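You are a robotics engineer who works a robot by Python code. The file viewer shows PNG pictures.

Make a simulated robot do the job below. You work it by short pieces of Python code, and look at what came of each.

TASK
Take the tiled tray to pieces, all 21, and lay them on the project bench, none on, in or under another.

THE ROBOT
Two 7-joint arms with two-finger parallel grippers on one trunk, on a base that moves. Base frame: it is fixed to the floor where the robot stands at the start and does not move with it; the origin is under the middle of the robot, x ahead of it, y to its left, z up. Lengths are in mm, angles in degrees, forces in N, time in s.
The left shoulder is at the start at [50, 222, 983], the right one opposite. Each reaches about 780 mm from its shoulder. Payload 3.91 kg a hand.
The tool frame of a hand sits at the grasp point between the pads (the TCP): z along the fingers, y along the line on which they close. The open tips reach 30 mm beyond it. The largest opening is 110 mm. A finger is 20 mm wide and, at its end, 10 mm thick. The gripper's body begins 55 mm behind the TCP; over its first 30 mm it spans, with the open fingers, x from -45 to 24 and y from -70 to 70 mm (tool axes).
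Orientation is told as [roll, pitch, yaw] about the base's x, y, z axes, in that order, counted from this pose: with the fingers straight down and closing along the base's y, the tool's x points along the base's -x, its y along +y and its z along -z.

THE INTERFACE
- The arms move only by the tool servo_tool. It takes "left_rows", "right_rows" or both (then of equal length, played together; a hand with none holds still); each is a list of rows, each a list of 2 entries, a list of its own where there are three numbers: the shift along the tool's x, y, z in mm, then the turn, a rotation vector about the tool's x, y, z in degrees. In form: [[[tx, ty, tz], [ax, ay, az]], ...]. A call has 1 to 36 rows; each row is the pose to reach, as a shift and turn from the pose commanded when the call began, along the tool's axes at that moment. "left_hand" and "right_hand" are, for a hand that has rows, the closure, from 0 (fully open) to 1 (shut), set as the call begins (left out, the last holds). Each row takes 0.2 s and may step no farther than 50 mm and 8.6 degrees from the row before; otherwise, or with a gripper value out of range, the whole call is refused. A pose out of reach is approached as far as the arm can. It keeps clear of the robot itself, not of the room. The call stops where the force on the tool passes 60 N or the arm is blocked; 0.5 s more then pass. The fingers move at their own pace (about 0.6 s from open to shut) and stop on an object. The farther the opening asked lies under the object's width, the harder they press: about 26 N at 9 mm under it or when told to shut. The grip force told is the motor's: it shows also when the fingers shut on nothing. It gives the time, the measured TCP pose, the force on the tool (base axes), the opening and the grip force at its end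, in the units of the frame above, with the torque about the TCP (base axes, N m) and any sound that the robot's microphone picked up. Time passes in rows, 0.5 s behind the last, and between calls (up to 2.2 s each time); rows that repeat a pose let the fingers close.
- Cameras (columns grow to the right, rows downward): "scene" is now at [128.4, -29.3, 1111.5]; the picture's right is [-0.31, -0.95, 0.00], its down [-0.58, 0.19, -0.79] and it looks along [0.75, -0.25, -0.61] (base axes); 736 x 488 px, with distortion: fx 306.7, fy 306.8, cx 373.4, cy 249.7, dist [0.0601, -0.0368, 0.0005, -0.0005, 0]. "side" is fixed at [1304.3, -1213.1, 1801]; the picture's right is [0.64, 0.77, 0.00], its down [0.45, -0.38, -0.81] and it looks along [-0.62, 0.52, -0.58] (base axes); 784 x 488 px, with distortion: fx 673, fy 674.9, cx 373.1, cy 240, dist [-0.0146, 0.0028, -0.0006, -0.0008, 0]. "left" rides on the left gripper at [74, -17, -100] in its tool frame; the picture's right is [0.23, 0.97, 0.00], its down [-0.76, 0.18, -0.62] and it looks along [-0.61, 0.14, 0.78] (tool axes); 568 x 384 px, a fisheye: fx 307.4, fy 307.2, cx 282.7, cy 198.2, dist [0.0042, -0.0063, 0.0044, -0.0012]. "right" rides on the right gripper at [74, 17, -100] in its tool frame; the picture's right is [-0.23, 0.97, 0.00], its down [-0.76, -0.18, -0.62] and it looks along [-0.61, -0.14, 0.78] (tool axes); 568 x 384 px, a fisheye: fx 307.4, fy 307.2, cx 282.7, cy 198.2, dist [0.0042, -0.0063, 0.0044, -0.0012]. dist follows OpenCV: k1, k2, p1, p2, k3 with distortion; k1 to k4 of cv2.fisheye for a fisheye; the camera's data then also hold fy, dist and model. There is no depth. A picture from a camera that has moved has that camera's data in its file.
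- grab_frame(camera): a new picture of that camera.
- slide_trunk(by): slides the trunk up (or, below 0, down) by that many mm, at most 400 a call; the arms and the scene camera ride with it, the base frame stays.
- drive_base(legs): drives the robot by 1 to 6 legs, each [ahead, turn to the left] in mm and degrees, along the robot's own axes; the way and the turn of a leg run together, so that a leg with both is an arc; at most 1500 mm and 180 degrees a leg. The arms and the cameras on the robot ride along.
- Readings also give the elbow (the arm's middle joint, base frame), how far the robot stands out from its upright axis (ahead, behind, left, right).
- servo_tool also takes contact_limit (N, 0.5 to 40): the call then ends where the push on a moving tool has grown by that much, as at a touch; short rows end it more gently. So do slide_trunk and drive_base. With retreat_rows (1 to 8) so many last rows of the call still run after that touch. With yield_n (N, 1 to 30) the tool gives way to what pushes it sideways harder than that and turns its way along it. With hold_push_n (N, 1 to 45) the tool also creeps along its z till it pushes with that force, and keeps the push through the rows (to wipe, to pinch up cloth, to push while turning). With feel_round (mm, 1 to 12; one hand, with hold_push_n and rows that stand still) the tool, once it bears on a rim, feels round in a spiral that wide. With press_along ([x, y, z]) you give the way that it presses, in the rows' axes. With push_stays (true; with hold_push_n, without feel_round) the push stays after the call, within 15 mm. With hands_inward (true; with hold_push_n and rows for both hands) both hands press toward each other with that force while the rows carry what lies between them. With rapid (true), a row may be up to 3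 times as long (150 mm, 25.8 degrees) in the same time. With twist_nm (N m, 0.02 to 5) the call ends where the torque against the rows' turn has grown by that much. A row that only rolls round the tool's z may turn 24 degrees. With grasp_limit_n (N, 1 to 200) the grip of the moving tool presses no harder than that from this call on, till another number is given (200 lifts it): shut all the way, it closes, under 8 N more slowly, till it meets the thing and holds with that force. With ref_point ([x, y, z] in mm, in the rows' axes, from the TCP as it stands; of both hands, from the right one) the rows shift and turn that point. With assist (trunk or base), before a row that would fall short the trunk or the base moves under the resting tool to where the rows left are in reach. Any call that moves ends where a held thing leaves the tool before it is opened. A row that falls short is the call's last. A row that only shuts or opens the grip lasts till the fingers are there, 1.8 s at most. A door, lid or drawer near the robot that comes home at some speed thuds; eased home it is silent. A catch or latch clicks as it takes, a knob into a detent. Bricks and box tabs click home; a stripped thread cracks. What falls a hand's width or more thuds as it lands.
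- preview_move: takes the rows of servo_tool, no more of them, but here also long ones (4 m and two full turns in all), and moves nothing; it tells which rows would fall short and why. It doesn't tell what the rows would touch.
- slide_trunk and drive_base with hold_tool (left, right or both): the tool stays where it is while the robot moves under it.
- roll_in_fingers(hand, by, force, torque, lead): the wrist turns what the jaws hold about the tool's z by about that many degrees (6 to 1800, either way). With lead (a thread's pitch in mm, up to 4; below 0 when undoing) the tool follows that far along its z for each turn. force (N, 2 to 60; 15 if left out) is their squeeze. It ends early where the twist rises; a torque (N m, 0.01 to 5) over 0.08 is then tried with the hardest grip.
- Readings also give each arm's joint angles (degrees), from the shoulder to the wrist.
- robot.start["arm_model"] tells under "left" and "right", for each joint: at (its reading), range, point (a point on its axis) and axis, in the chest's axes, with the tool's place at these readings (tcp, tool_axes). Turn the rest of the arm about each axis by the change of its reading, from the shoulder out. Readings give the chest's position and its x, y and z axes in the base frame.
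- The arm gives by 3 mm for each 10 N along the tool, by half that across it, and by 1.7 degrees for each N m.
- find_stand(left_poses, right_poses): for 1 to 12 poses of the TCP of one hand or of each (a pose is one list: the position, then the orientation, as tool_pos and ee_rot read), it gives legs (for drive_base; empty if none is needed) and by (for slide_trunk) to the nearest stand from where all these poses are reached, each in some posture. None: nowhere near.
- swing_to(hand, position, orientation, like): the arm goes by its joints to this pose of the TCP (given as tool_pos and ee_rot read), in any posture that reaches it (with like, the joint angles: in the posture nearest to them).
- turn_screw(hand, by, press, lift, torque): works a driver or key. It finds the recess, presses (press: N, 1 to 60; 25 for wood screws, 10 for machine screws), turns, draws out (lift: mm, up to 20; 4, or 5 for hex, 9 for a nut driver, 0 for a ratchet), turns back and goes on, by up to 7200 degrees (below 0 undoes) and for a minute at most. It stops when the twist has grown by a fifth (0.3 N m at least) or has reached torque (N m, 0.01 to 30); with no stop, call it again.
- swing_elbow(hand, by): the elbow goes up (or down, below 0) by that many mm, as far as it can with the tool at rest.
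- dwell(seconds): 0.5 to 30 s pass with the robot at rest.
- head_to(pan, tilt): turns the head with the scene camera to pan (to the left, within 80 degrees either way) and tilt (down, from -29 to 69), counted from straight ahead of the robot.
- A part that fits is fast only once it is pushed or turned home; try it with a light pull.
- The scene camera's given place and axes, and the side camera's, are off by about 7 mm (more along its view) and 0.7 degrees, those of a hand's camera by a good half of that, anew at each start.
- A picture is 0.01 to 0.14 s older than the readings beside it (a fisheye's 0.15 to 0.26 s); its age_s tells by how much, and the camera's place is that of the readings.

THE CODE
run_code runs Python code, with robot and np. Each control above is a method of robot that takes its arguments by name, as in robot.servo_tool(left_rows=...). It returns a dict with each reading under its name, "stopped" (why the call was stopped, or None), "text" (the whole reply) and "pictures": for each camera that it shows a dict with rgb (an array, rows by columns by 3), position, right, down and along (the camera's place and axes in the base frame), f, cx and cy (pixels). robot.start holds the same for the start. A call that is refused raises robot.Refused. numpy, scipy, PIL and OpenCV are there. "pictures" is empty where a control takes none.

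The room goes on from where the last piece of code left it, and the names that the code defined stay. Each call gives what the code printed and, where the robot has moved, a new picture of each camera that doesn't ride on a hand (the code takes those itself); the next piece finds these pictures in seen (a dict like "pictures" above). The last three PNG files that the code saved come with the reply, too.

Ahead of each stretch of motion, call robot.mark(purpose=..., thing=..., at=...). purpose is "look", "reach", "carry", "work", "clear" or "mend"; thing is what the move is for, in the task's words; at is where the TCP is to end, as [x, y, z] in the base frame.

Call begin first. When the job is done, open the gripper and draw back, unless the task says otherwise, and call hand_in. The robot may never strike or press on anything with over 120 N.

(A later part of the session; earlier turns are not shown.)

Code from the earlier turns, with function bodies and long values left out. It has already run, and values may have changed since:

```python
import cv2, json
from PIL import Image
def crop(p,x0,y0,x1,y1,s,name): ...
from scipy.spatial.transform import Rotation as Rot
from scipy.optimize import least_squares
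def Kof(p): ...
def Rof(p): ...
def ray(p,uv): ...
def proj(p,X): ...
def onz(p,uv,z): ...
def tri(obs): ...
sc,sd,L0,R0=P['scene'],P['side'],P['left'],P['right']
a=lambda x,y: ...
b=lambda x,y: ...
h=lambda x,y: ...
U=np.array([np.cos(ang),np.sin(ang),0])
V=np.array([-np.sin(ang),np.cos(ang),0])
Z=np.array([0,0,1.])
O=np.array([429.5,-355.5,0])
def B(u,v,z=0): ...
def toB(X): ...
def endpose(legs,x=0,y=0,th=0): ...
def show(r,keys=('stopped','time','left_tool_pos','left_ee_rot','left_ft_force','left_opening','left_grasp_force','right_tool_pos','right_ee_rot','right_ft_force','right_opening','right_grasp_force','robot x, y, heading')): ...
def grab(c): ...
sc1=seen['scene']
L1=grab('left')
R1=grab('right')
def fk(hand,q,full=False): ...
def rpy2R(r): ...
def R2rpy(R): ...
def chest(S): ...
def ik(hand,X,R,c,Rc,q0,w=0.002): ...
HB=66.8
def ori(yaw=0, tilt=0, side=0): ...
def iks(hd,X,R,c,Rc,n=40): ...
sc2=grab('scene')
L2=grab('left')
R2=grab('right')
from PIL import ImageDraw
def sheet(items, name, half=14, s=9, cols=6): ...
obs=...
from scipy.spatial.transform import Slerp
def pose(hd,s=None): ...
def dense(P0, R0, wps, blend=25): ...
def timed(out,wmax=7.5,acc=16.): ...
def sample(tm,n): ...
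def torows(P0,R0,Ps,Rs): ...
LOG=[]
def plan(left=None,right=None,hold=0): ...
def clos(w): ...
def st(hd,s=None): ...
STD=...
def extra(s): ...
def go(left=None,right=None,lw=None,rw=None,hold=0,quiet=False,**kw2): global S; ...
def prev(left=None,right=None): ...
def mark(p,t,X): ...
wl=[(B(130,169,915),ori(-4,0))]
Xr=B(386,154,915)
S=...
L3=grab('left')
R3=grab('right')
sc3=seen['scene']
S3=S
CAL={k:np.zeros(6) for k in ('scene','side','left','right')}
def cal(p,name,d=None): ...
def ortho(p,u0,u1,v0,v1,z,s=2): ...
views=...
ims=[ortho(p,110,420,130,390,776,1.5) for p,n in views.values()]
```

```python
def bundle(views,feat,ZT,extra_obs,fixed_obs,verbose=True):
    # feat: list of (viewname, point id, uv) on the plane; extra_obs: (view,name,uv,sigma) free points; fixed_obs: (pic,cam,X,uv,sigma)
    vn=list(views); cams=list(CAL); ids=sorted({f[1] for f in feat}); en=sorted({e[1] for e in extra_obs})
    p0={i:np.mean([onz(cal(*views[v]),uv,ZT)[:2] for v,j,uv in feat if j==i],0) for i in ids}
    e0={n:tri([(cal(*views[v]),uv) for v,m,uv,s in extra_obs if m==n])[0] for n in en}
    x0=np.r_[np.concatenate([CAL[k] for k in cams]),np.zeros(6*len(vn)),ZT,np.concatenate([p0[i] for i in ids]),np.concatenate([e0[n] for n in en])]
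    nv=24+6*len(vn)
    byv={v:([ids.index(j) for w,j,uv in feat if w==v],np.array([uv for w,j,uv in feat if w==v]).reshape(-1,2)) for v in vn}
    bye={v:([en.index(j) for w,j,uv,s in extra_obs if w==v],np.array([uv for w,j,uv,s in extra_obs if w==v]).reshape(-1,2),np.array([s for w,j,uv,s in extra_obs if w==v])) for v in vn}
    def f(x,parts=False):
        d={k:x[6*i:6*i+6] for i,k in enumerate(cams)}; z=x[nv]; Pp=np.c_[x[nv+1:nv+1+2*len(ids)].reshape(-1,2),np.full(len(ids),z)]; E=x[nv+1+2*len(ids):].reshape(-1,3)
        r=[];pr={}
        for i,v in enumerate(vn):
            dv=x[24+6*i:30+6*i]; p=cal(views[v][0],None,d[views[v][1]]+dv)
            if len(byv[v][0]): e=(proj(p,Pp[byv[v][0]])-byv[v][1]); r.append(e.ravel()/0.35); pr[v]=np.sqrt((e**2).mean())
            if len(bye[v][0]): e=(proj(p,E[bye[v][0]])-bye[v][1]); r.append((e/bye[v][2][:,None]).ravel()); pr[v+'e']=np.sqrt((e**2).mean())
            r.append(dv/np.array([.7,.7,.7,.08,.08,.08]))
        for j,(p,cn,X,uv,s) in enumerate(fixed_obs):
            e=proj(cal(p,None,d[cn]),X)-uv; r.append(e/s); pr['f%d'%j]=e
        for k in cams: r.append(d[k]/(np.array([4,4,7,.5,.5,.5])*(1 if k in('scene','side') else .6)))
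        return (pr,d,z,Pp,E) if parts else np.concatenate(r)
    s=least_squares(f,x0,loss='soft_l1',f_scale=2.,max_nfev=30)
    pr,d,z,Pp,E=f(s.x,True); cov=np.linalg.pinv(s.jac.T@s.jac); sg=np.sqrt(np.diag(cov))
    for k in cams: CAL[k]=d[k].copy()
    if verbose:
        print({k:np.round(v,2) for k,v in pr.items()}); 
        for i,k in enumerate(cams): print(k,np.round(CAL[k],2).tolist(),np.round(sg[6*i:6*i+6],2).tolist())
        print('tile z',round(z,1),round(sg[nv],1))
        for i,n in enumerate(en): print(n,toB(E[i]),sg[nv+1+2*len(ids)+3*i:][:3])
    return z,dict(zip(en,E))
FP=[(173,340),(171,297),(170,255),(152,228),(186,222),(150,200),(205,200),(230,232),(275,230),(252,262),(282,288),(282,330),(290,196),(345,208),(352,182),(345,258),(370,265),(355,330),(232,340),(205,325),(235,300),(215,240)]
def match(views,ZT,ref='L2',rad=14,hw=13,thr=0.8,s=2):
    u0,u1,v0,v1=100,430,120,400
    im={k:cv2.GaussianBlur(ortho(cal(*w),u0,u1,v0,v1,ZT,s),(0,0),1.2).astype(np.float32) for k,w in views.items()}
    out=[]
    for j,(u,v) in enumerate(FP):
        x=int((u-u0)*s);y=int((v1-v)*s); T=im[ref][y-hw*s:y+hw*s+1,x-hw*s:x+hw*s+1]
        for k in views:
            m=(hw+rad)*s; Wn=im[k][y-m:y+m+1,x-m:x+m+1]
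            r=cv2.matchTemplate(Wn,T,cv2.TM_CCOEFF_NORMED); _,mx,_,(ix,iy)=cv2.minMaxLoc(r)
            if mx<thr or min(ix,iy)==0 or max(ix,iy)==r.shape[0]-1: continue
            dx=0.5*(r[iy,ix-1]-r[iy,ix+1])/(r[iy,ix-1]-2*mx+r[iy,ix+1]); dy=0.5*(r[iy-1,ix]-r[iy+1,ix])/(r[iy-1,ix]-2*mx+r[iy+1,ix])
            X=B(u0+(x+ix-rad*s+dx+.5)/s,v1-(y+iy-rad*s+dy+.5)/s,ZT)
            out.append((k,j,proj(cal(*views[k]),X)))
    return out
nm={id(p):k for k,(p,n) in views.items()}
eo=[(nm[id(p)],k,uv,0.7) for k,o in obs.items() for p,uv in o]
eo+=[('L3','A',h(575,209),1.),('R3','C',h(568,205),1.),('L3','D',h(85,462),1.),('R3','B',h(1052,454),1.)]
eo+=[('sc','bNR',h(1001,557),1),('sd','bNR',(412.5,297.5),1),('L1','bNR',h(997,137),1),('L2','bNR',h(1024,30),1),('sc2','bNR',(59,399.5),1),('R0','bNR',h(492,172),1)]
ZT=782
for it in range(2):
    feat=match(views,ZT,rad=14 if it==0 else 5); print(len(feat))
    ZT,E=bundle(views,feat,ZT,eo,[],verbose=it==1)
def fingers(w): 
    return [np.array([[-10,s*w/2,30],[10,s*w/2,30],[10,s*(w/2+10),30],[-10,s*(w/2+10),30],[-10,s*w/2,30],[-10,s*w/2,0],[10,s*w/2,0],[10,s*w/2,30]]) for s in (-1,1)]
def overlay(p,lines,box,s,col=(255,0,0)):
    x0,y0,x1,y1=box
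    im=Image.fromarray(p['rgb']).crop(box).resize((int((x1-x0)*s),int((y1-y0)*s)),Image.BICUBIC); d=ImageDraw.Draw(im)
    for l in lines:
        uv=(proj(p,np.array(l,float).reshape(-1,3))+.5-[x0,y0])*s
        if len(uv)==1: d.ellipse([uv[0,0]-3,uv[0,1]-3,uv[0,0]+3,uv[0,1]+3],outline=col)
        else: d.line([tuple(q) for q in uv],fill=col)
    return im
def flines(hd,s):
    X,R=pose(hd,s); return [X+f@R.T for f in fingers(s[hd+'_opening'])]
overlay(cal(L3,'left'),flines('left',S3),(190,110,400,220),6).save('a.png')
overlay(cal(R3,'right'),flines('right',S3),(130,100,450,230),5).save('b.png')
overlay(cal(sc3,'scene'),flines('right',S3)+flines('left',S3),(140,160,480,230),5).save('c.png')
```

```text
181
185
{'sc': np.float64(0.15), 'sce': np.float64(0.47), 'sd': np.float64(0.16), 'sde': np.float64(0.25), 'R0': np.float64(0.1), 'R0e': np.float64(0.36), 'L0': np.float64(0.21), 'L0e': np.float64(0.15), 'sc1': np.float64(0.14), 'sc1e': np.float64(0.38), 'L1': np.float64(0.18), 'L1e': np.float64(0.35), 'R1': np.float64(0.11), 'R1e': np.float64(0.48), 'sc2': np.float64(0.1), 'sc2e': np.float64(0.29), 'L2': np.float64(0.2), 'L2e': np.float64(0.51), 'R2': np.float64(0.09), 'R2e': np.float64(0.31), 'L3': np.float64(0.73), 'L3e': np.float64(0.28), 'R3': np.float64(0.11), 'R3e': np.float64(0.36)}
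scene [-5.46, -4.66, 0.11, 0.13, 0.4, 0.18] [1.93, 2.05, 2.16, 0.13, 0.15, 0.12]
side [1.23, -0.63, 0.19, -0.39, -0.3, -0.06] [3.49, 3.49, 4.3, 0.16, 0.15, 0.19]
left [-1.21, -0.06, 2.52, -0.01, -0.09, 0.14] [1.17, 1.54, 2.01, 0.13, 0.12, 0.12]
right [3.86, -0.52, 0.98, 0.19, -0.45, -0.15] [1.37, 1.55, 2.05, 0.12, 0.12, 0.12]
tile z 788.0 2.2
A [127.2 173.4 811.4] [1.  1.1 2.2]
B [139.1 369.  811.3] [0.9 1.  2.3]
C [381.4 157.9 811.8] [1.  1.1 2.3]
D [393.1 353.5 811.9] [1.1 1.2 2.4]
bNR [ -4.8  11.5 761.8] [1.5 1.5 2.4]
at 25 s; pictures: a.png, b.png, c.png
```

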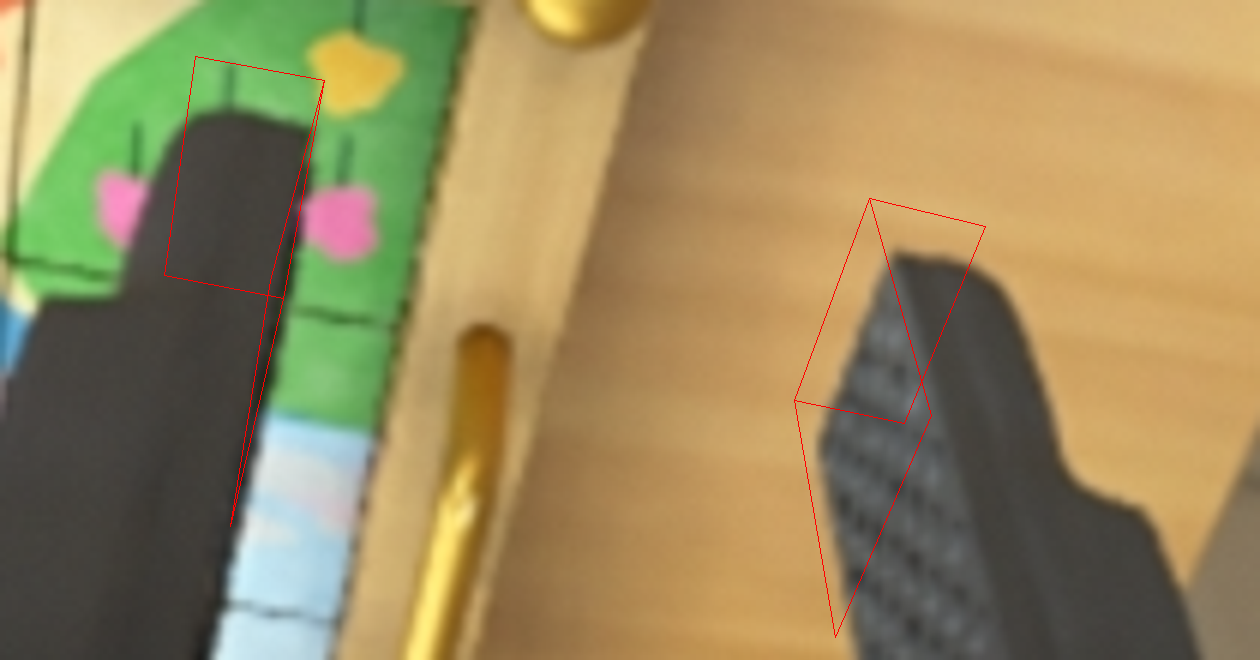

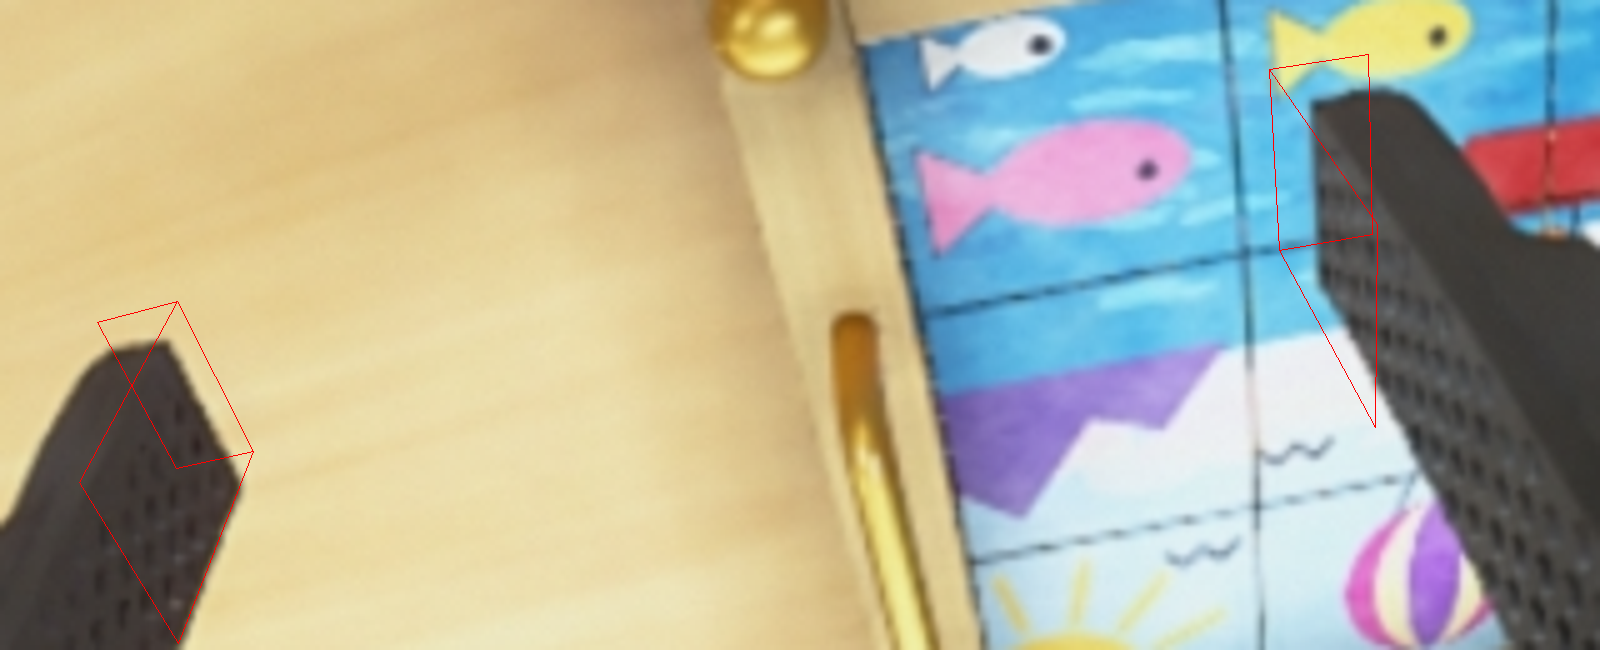

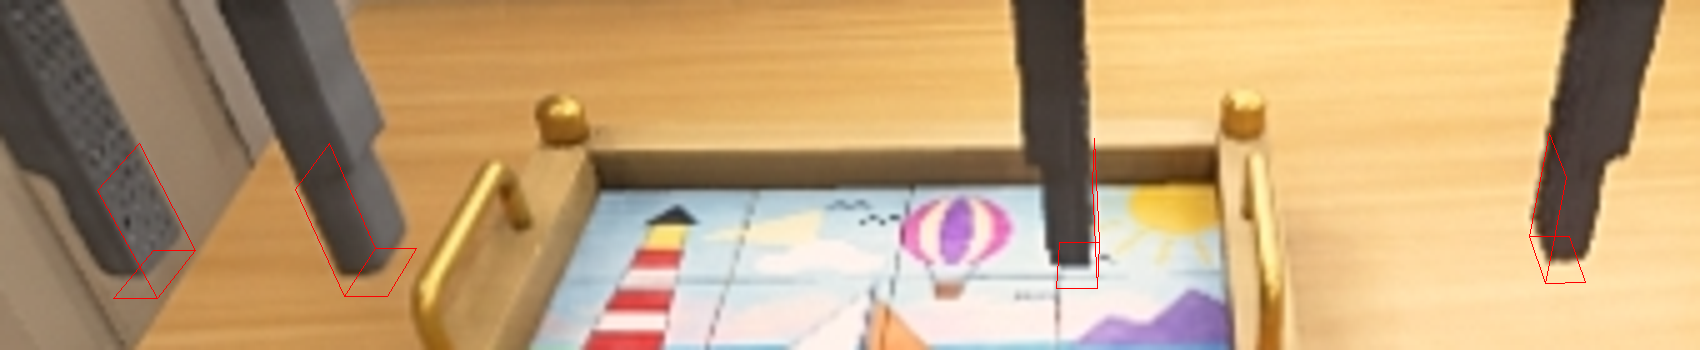

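```python
overlay(L2,[],(140,105,200,175),10).save('a.png')
overlay(L2,[],(370,155,430,215),10).save('b.png')
def tipX(hd,s,sx,sy,g):
    X,R=pose(hd,s); return X+R@np.array([sx*g[0],sy*(s[hd+'_opening']/2+g[1]),g[2]])
SL2=dict(S3); SL2.update({'left_tool_pos':[786.3,-307.9,1081.8],'left_ee_rot':[0,0,66.7],'left_opening':110.2})
def intool(p,hd,s):
    X,R=pose(hd,s); return R.T@(p['position']-X), (Rof(p)@R)
for p,hd,s in ((L3,'left',S3),(L2,'left',SL2),(R3,'right',S3),(L0,'left',robot.start),(R0,'right',robot.start)):
    t,M=intool(p,hd,s); print(t,np.round(M,3).tolist())
```

```text
[  72.5  -16.6 -100. ] [[0.228, 0.974, 0.003], [-0.761, 0.18, -0.623], [-0.607, 0.14, 0.782]]
[  73.3  -16.1 -101.1] [[0.226, 0.974, 0.001], [-0.761, 0.178, -0.624], [-0.608, 0.14, 0.782]]
[  73.8   16.4 -100.2] [[-0.226, 0.974, -0.001], [-0.761, -0.178, -0.624], [-0.608, -0.14, 0.782]]
[  71.8  -18.2 -100.1] [[0.227, 0.974, -0.0], [-0.763, 0.178, -0.621], [-0.605, 0.141, 0.784]]
[ 72.4  16.7 -98.3] [[-0.227, 0.974, 0.002], [-0.759, -0.176, -0.626], [-0.61, -0.143, 0.779]]
at 25 s; pictures: a.png, b.png
```

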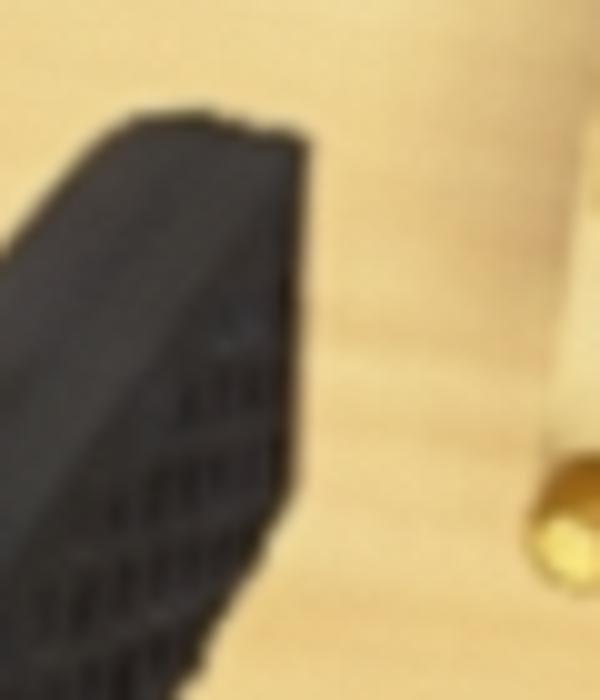

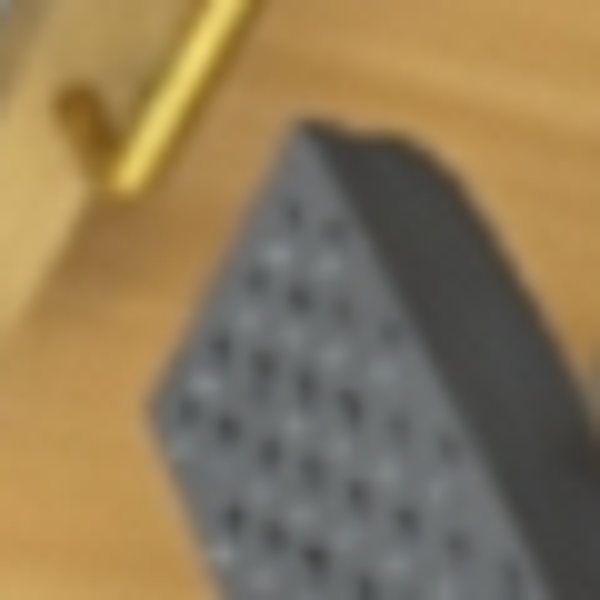

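```python
def toolcam(hd):
    p=dict(L0 if hd=='left' else R0); s=1 if hd=='left' else -1
    p['position']=np.array([73.3,-16.8*s,-100.]); p['right']=np.array([.227*s,.974,0.]); p['down']=np.array([-.761,.178*s,-.624]); p['along']=np.array([-.608,.141*s,.782]); return p
TL,TR=toolcam('left'),toolcam('right')
def tt(w,sx,sy): return lambda g: np.array([sx*g[0],sy*(w/2+g[1]),g[2]])
def tb(hd,s,sx,sy): return lambda g: tipX(hd,s,sx,sy,g)
fo=[(TL,'left',tt(43.5,1,-1),(241.7,131.3),.6),(TL,'left',tt(43.5,1,1),(338.3,151.3),.6),(TL,'left',tt(43.5,-1,1),(326.2,183.2),.6),
(TL,'left',tt(110.2,1,-1),(170.6,117.7),.6),(TL,'left',tt(110.2,-1,-1),(169.2,154.0),.8),(TL,'left',tt(110.2,1,1),(399.2,166.3),.6),(TL,'left',tt(110.2,-1,1),(384.0,195.3),.6),
(TR,'right',tt(110.1,1,-1),(163.1,167.5),.6),(TR,'right',tt(110.1,-1,-1),(177.7,197.3),.6),(TR,'right',tt(110.1,1,1),(391.7,119.6),.6),(TR,'right',tt(110.1,-1,1),(393.3,156.1),.8),
(sc3,'scene',tb('right',S3,1,1),(357.5,212.5),1.),(sc3,'scene',tb('right',S3,1,-1),(449.1,211.5),1.),(sc3,'scene',tb('left',S3,1,1),(167.9,214.3),1.),(sc3,'scene',tb('left',S3,-1,1),(176.1,205.9),1.),(sc3,'scene',tb('left',S3,1,-1),(207.5,214.1),1.)]
import inspect
def bundle(views,feat,ZT,extra_obs,fixed_obs,verbose=True,zprior=None):
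    vn=list(views); cams=list(CAL); ids=sorted({f[1] for f in feat}); en=sorted({e[1] for e in extra_obs})
    p0={i:np.mean([onz(cal(*views[v]),uv,ZT)[:2] for v,j,uv in feat if j==i],0) for i in ids}
    e0={n:tri([(cal(*views[v]),uv) for v,m,uv,s in extra_obs if m==n])[0] for n in en}
    x0=np.r_[np.concatenate([CAL[k] for k in cams]),np.zeros(6*len(vn)),ZT,np.concatenate([p0[i] for i in ids]),np.concatenate([e0[n] for n in en]),10,0,24]
    nv=24+6*len(vn)
    byv={v:([ids.index(j) for w,j,uv in feat if w==v],np.array([uv for w,j,uv in feat if w==v]).reshape(-1,2)) for v in vn}
    bye={v:([en.index(j) for w,j,uv,s in extra_obs if w==v],np.array([uv for w,j,uv,s in extra_obs if w==v]).reshape(-1,2),np.array([s for w,j,uv,s in extra_obs if w==v])) for v in vn}
    def f(x,parts=False):
        g=x[-3:]; d={k:x[6*i:6*i+6] for i,k in enumerate(cams)}; z=x[nv]; Pp=np.c_[x[nv+1:nv+1+2*len(ids)].reshape(-1,2),np.full(len(ids),z)]; E=x[nv+1+2*len(ids):-3].reshape(-1,3)
        r=[];pr={}
        for i,v in enumerate(vn):
            dv=x[24+6*i:30+6*i]; p=cal(views[v][0],None,d[views[v][1]]+dv)
            if len(byv[v][0]): e=(proj(p,Pp[byv[v][0]])-byv[v][1]); r.append(e.ravel()/0.25); pr[v]=np.sqrt((e**2).mean())
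            if len(bye[v][0]): e=(proj(p,E[bye[v][0]])-bye[v][1]); r.append((e/bye[v][2][:,None]).ravel()); pr[v+'e']=np.sqrt((e**2).mean())
            r.append(dv/np.array([.7,.7,.7,.08,.08,.08]))
        for j,(p,cn,X,uv,s) in enumerate(fixed_obs):
            e=proj(cal(p,None,d[cn]),X(g))-uv; r.append(e/s); pr['f%d'%j]=e
        for k in cams: r.append(d[k]/(np.array([4,4,7,.5,.5,.5])*(1 if k in('scene','side') else .6)))
        if zprior: r.append([(z-zprior)/0.4])
        return (pr,d,z,Pp,E,g) if parts else np.concatenate(r)
    s=least_squares(f,x0,loss='soft_l1',f_scale=2.,max_nfev=30)
    pr,d,z,Pp,E,g=f(s.x,True); cov=np.linalg.pinv(s.jac.T@s.jac); sg=np.sqrt(np.diag(cov))
    for k in cams: CAL[k]=d[k].copy()
    if verbose:
        print({k:np.round(v,2).tolist() for k,v in pr.items()}); 
        for i,k in enumerate(cams): print(k,np.round(CAL[k],2).tolist(),np.round(sg[6*i:6*i+6],2).tolist())
        print('tile z',round(z,1),round(sg[nv],1),'tip',g,sg[-3:])
        for i,n in enumerate(en): print(n,toB(E[i]),sg[nv+1+2*len(ids)+3*i:][:3])
    return z,dict(zip(en,E))
ZT,E=bundle(views,feat,ZT,eo,fo)
```

```text
{'sc': 0.15, 'sce': 0.49, 'sd': 0.16, 'sde': 0.25, 'R0': 0.1, 'R0e': 0.4, 'L0': 0.22, 'L0e': 0.16, 'sc1': 0.13, 'sc1e': 0.39, 'L1': 0.16, 'L1e': 0.36, 'R1': 0.1, 'R1e': 0.45, 'sc2': 0.1, 'sc2e': 0.3, 'L2': 0.2, 'L2e': 0.48, 'R2': 0.08, 'R2e': 0.32, 'L3': 0.74, 'L3e': 0.3, 'R3': 0.1, 'R3e': 0.37, 'f0': [0.18, -0.54], 'f1': [-0.11, -0.16], 'f2': [-0.53, 0.28], 'f3': [-0.17, 0.52], 'f4': [-0.26, -0.17], 'f5': [0.33, -0.06], 'f6': [0.3, 0.34], 'f7': [-0.35, 0.18], 'f8': [0.33, -0.37], 'f9': [0.0, 0.37], 'f10': [-0.27, -0.78], 'f11': [-0.18, 0.43], 'f12': [-0.25, 0.34], 'f13': [0.35, 0.4], 'f14': [-0.39, -0.34], 'f15': [-0.0, 0.32]}
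scene [-4.27, -3.99, -1.22, 0.15, 0.43, 0.2] [1.02, 1.73, 1.54, 0.11, 0.12, 0.08]
side [0.99, -0.03, -3.18, -0.4, -0.26, -0.06] [3.21, 3.29, 3.35, 0.15, 0.14, 0.16]
left [-2.25, -0.14, 1.04, -0.04, -0.18, 0.12] [0.29, 1.28, 1.65, 0.1, 0.09, 0.08]
right [1.96, -1.54, 0.79, 0.24, -0.53, -0.17] [0.29, 1.29, 1.64, 0.09, 0.08, 0.07]
tile z 787.6 2.1 tip [ 9.6  0.9 24.6] [0.1 0.2 2.1]
A [127.4 172.4 811.2] [0.6 0.7 2.1]
B [139.3 368.5 811.1] [0.7 0.9 2.2]
C [382.4 157.  811.5] [0.6 0.7 2.2]
D [394.  353.1 811.5] [0.9 1.  2.3]
bNR [ -4.8  10.1 761.5] [1.  0.9 2.3]
at 25 s; pictures: none, as the robot has not moved
```

```python
TC=np.mean([E[k] for k in 'ABCD'],0); 
ta=(E['C']-E['A'])+(E['D']-E['B']); tb_=(E['B']-E['A'])+(E['D']-E['C'])
TY=np.degrees((np.arctan2(ta[1],ta[0])+np.arctan2(-tb_[0],tb_[1]))/2); print(toB(TC),TY,TY+23.2,np.linalg.norm(ta)/2,np.linalg.norm(tb_)/2)
TU=np.array([np.cos(np.radians(TY)),np.sin(np.radians(TY)),0]); TV=np.cross(Z,TU)
def T(a_,b_,z): return np.array([TC[0],TC[1],0])+TU*a_+TV*b_+Z*z
def toT(X):
    X=np.array(X,float); d=X-TC; return np.stack([d@TU,d@TV,X[...,2]],-1)
def seg(p,q,n=12): return np.linspace(p,q,n)
def rect(a0,a1,b0,b1,z,F=None):
    F=F or T; c=[F(a0,b0,z),F(a1,b0,z),F(a1,b1,z),F(a0,b1,z),F(a0,b0,z)]; return np.vstack([seg(c[i],c[i+1]) for i in range(4)])
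def circ(X,r,z): t=np.linspace(0,2*np.pi,25); return np.c_[X[0]+r*np.cos(t),X[1]+r*np.sin(t),np.full(25,z)]
zr=802.5
lines=[rect(-137.6,137.6,-108.2,108.2,zr),rect(-117.6,117.6,-88.2,88.2,zr),rect(-137.6,137.6,-108.2,108.2,761.5),rect(-117.6,117.6,-88.2,88.2,ZT)]+[circ(E[k],9,z) for k in 'ABCD' for z in (zr,zr+14)]
overlay(cal(L3,'left'),lines,(0,30,330,280),4).save('a.png')
overlay(cal(R3,'right'),lines,(250,30,568,280),4).save('b.png')
overlay(cal(sc2,'scene'),lines,(195,165,415,295),6).save('c.png')
```

```text
[260.8 262.8 811.3] -26.65226710647678 -3.452267106476782 255.23830894304348 196.42686072470076
at 25 s; pictures: a.png, b.png, c.png
```

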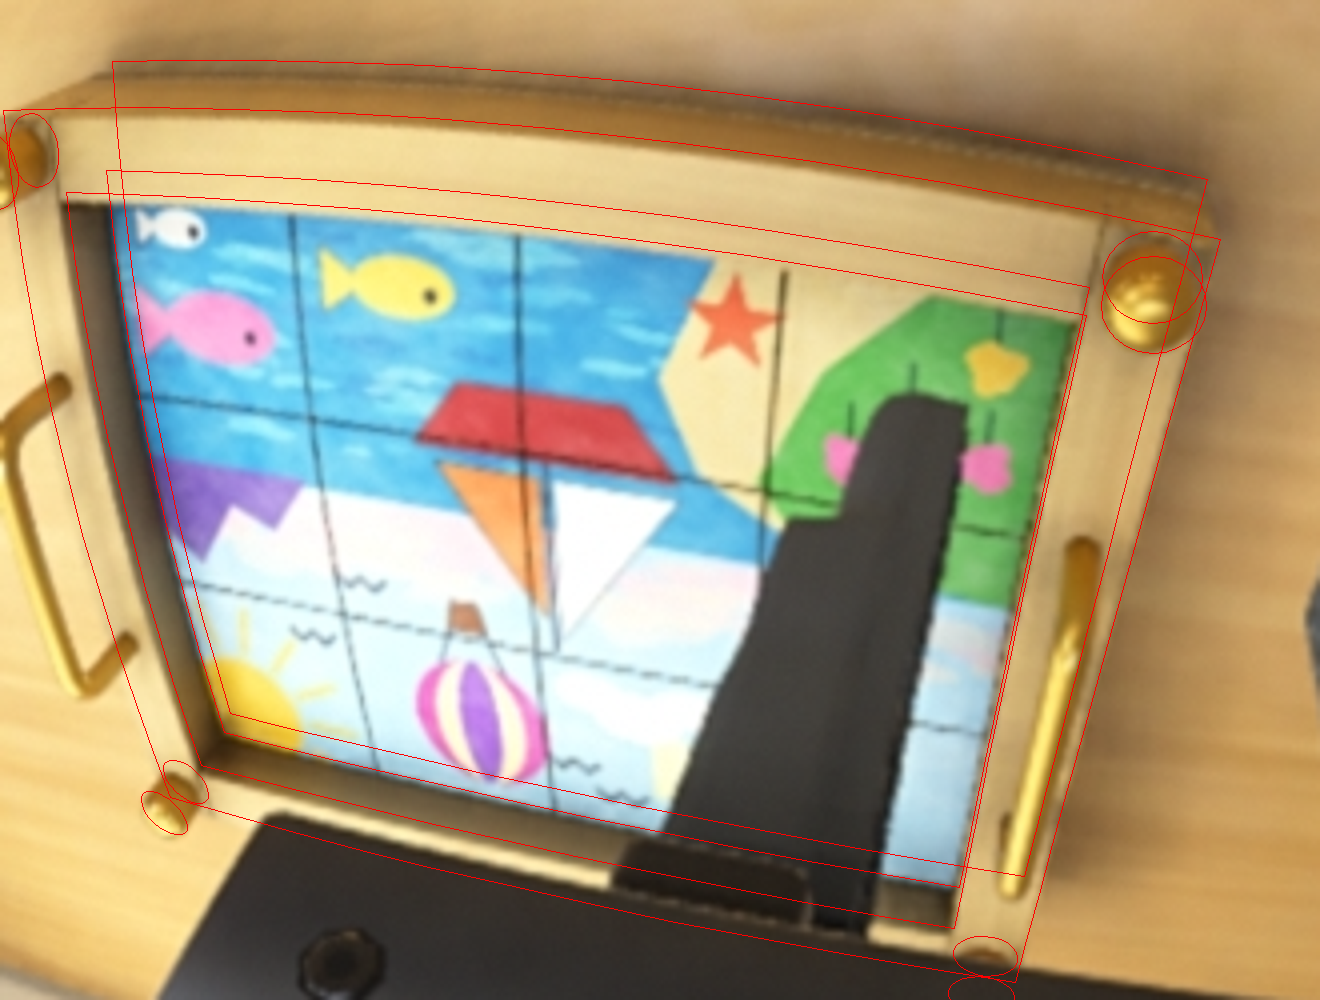

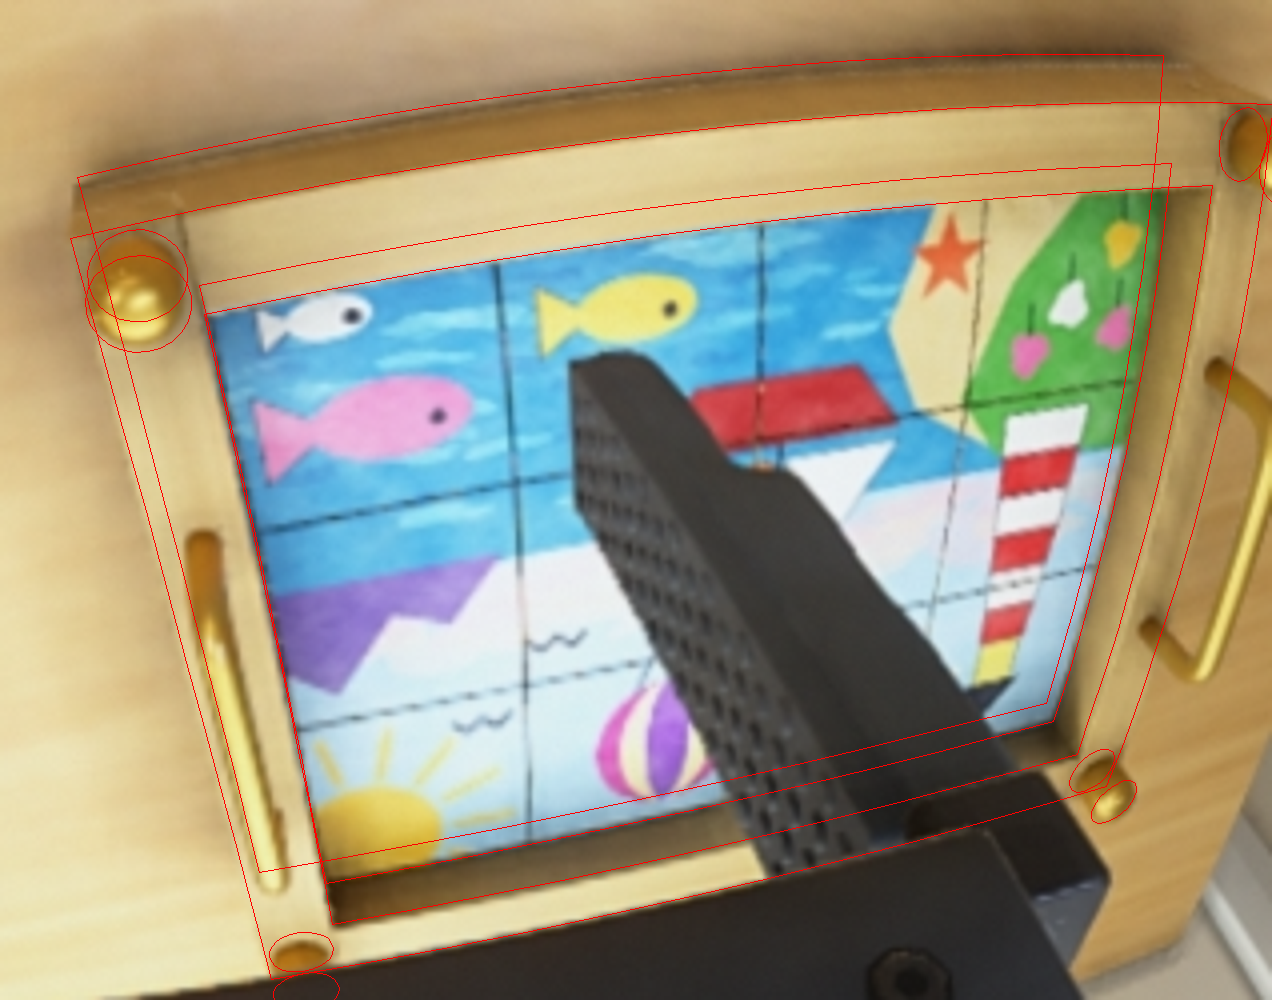

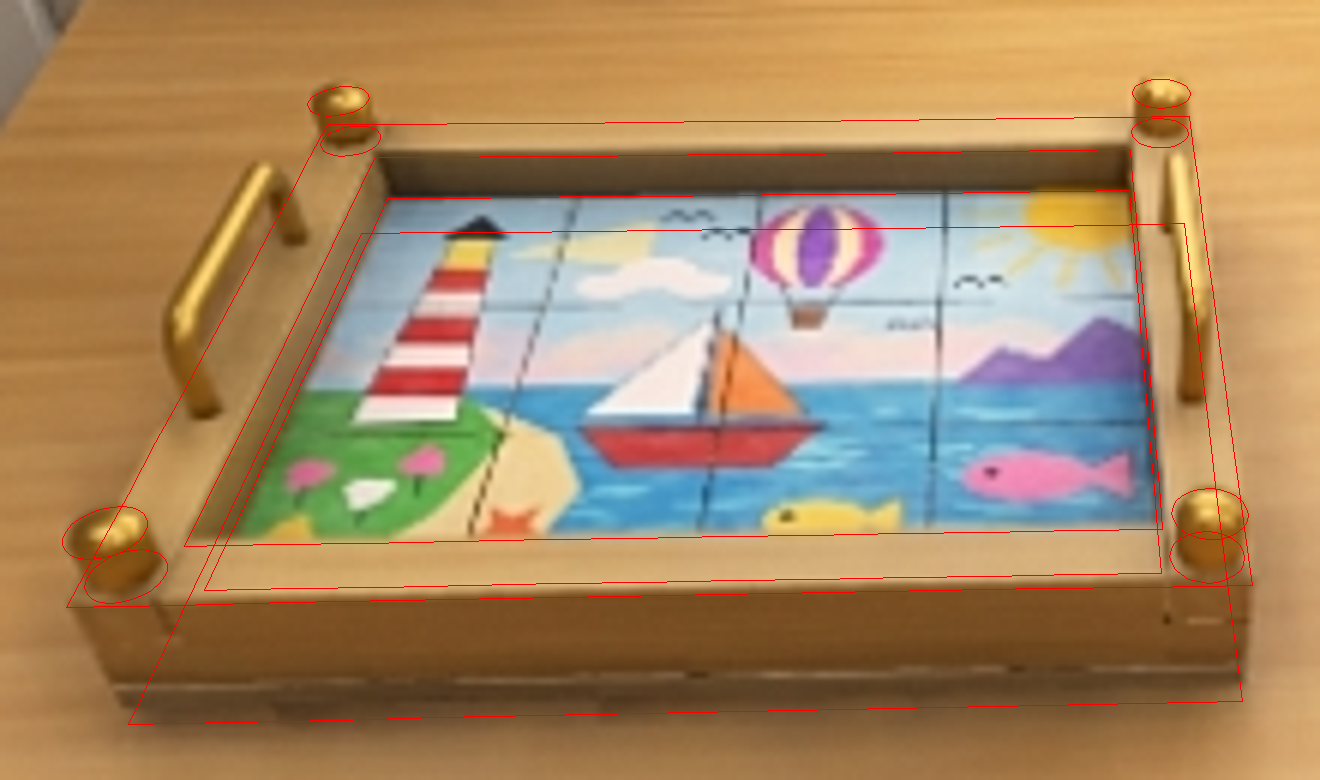

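```python
YT=TY+23.2
def P3(X,z): return np.array([X[0],X[1],z],float)
w=[(P3(E['C'],870),ori(YT,0)),(P3(E['C'],832),ori(YT,0),22)]
mark('reach','corner pin of the tiled tray',w[-1][0])
go(right=w,rw=32)
R4=grab('right')
zr=803.5
lines=[circ(E[k],8,z) for k in 'ABCD' for z in (zr,zr+14)]
overlay(cal(R4,'right'),lines,(140,40,440,260),4).save('a.png')
crop(seen['scene'],330,200,470,300,8,'b.png')
```

```text
!! None {"right joints allow a turn about the tool's z of": [300.0, -60.0]}
right: B[379.3 155.6 834.4] rpy[-0.   0.1 -3.5] F(uvz)[ 0.2 -0.6  0.1] open 31.4 grip 0.0 q[ 102.   23.  -98.   93.  -79.   86. -108.]
at 27 s; pictures: scene, side, a.png, b.png
```

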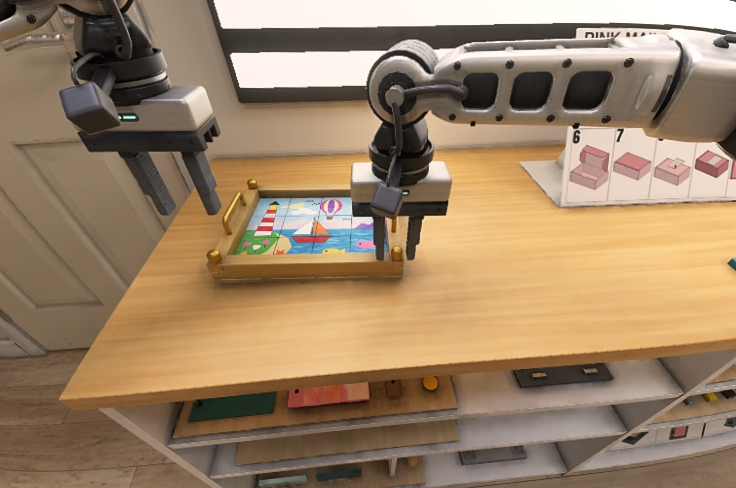

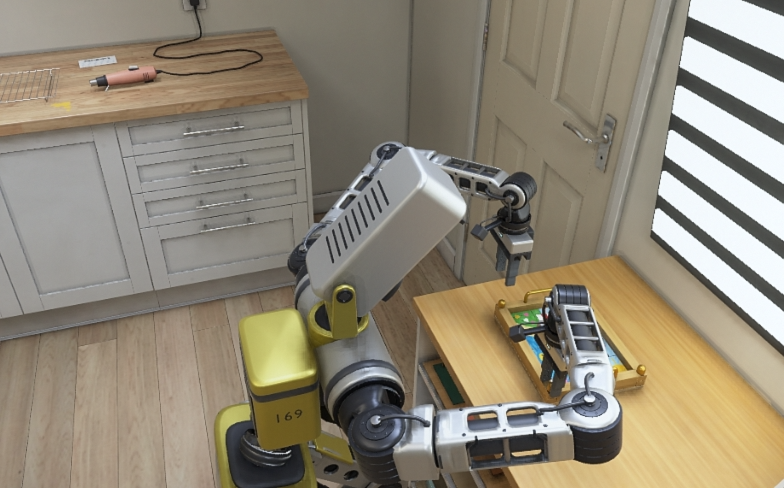

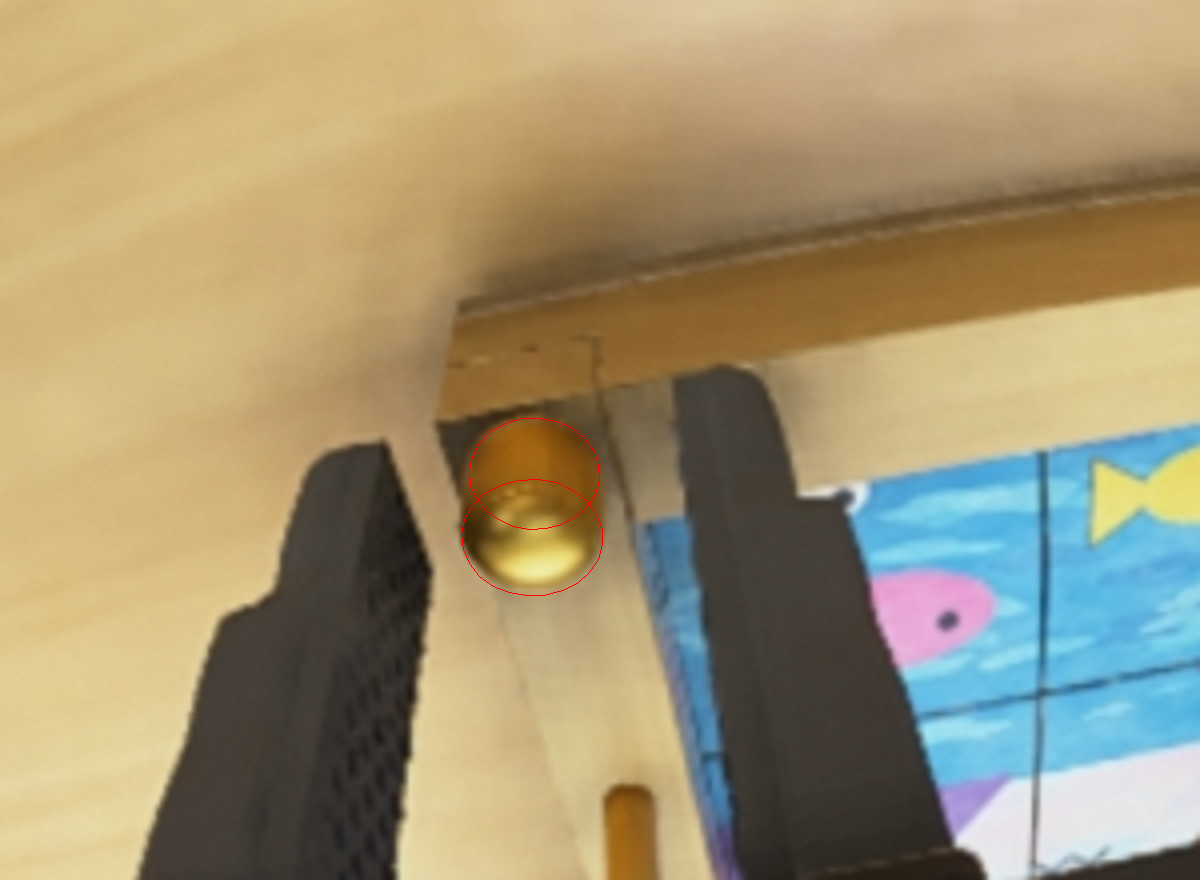

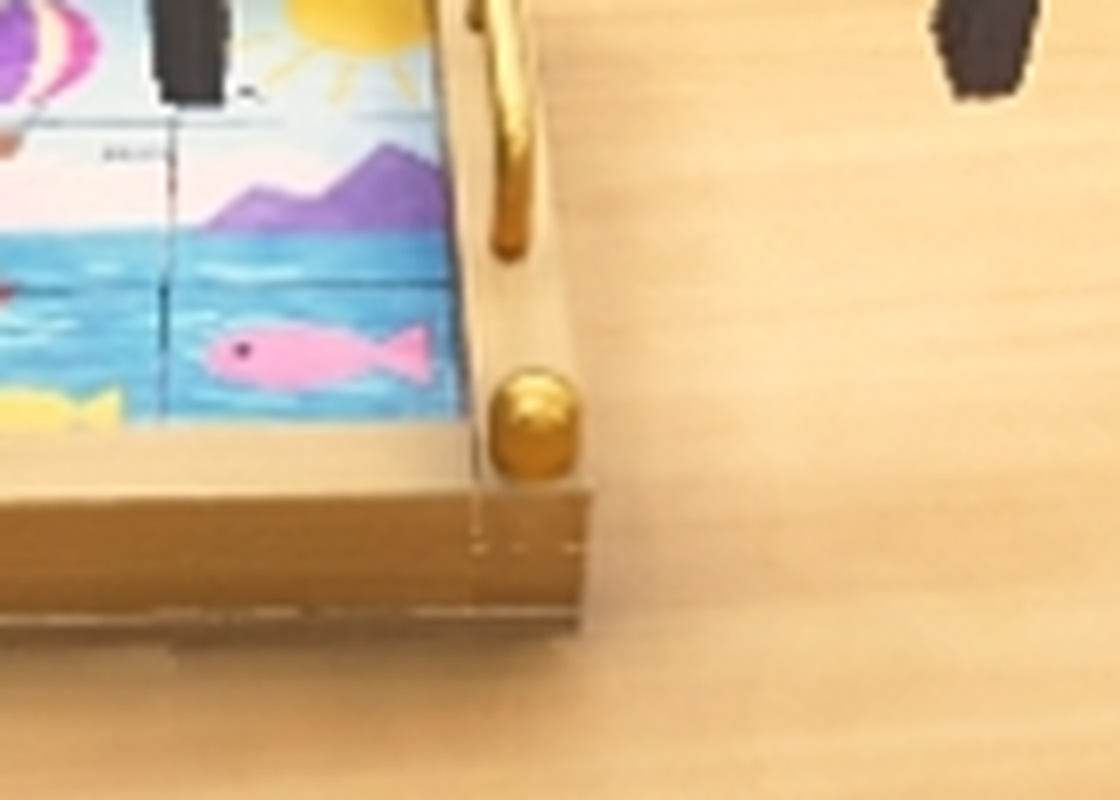

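```python
def camtool(p,hd):
    tc=TL if hd=='left' else TR
    R=Rof(p).T@Rof(tc); return p['position']-R@tc['position'],R
def fkw(hd,s):
    c,Rc=chest(s); X,R=fk(hd,s[hd+'_joint angles']); return c+Rc@X,Rc@R
print('cam',toB(camtool(R4,'right')[0]),'fk',toB(fkw('right',S)[0]),'read',toB(S['right_tool_pos']))
print('cam',toB(camtool(R3,'right')[0]),'fk',toB(fkw('right',S3)[0]),'read',toB(S3['right_tool_pos']))
for i in range(3):
    r=robot.grab_frame(camera='right'); print({k:v for k,v in r.items() if k not in('pictures','text')}, toB(camtool(r['pictures']['right'],'right')[0]))
print(S['text'])
for s in [S3]+LOG: print(s['chest position'],s['robot x, y, heading'],toB(s['left_tool_pos']),s['chest axes'])
```

```text
cam [380.1 155.  833.8] fk [380.2 156.2 834.5] read [379.3 155.6 834.4]
cam [386.3 153.8 914.7] fk [386.4 155.3 915.2] read [386.1 154.4 914.5]
{'stopped': None, 'taken': ''} [380.1 155.  833.8]
{'stopped': None, 'taken': ''} [380.1 155.  833.8]
{'stopped': None, 'taken': ''} [380.1 155.  833.8]
time: 26.7
left_tool_pos: [615.4, -251.0, 915.6]
left_ee_rot: [0.0, 0.0, 63.0]
left_ft_force: [0.2, -0.7, -0.5]
left_wrist_torque: [0.02, -0.02, 0.01]
left_opening: 43.5
left_grasp_force: 0.0
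left_joint angles: [115.4, 41.3, -102.3, 93.6, -70.9, 93.6, -132.7]
left_elbow: [343.3, -345.8, 1080.4]
right_tool_pos: [839.4, -361.9, 834.4]
right_ee_rot: [0.0, 0.1, 63.3]
right_ft_force: [0.0, -0.6, 0.1]
right_wrist_torque: [0.0, 0.01, 0.04]
right_opening: 31.4
right_grasp_force: 0.0
right_joint angles: [102.2, 22.7, -98.3, 92.8, -78.9, 86.1, -107.7]
right_elbow: [1029.3, -578.3, 1037.5]
right joints allow a turn about the tool's z of: [300.0, -60.0]
trunk travel left (down, up): [-225.0, 257.0]
robot x, y, heading: [608.2, -750.0, 66.7]
stands out: [509.0, 293.0, 472.0, 380.0]
chest position: [609.3, -750.0, 983.9]
chest axes: [[0.3973, 0.9177, 0.0001], [-0.9177, 0.3973, -0.0001], [-0.0001, 0.0, 1.0]]
head pan, tilt: [-5.0, 42.0]
[609.3, -749.9, 983.8] [608.2, -750.0, 66.7] [129.7 169.4 915.6] [[0.3973, 0.9177, 0.0], [-0.9177, 0.3973, 0.0], [0.0, 0.0, 1.0]]
[609.4, -750.0, 983.9] [608.2, -750.0, 66.7] [129.5 169.3 915.1] [[0.3973, 0.9177, 0.0], [-0.9177, 0.3973, 0.0], [0.0, 0.0, 1.0]]
[609.3, -750.0, 983.9] [608.2, -750.0, 66.7] [129.7 169.3 915.6] [[0.3973, 0.9177, 0.0001], [-0.9177, 0.3973, -0.0001], [-0.0001, 0.0, 1.0]]
at 27 s; pictures: none, as the robot has not moved
```

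```python
tgt=P3(E['C'],831)
mark('reach','corner pin of the tiled tray',tgt)
go(right=[(tgt,ori(YT,0),10)],rw=0,hold=2)
print('err',toB(pose('right')[0])-toB(tgt))
X,R=pose('right')
mark('work','corner pin of the tiled tray',X+Z*10)
go(right=[(X+Z*10,R,3)],contact_limit=8,hold=2)
R5=grab('right'); sc5=grab('scene')
overlay(cal(R5,'right'),[rect(-137.2,137.2,-107.7,107.7,zr)],(140,40,440,260),4).save('a.png')
crop(sc5,330,200,470,300,8,'b.png')
```

```text
!! None {"right joints allow a turn about the tool's z of": [300.0, -60.0]}
right: B[382. 156. 833.] rpy[ 0.1  0.3 -3.2] F(uvz)[-3.4 -5.   6. ] open 16.0 grip 25.5 q[ 102.   23.  -98.   93.  -79.   86. -108.]
err [-0.3 -1.   2. ]
  !! None {"right joints allow a turn about the tool's z of": [300.0, -60.0]}
right: B[384.3 159.1 835.6] rpy[-0.   0.2 -3.4] F(uvz)[-3.3  3.2 -6.5] open 16.0 grip 25.8 q[ 102.   23.  -98.   92.  -79.   86. -109.]
at 29 s; pictures: scene, side, a.png, b.png
```

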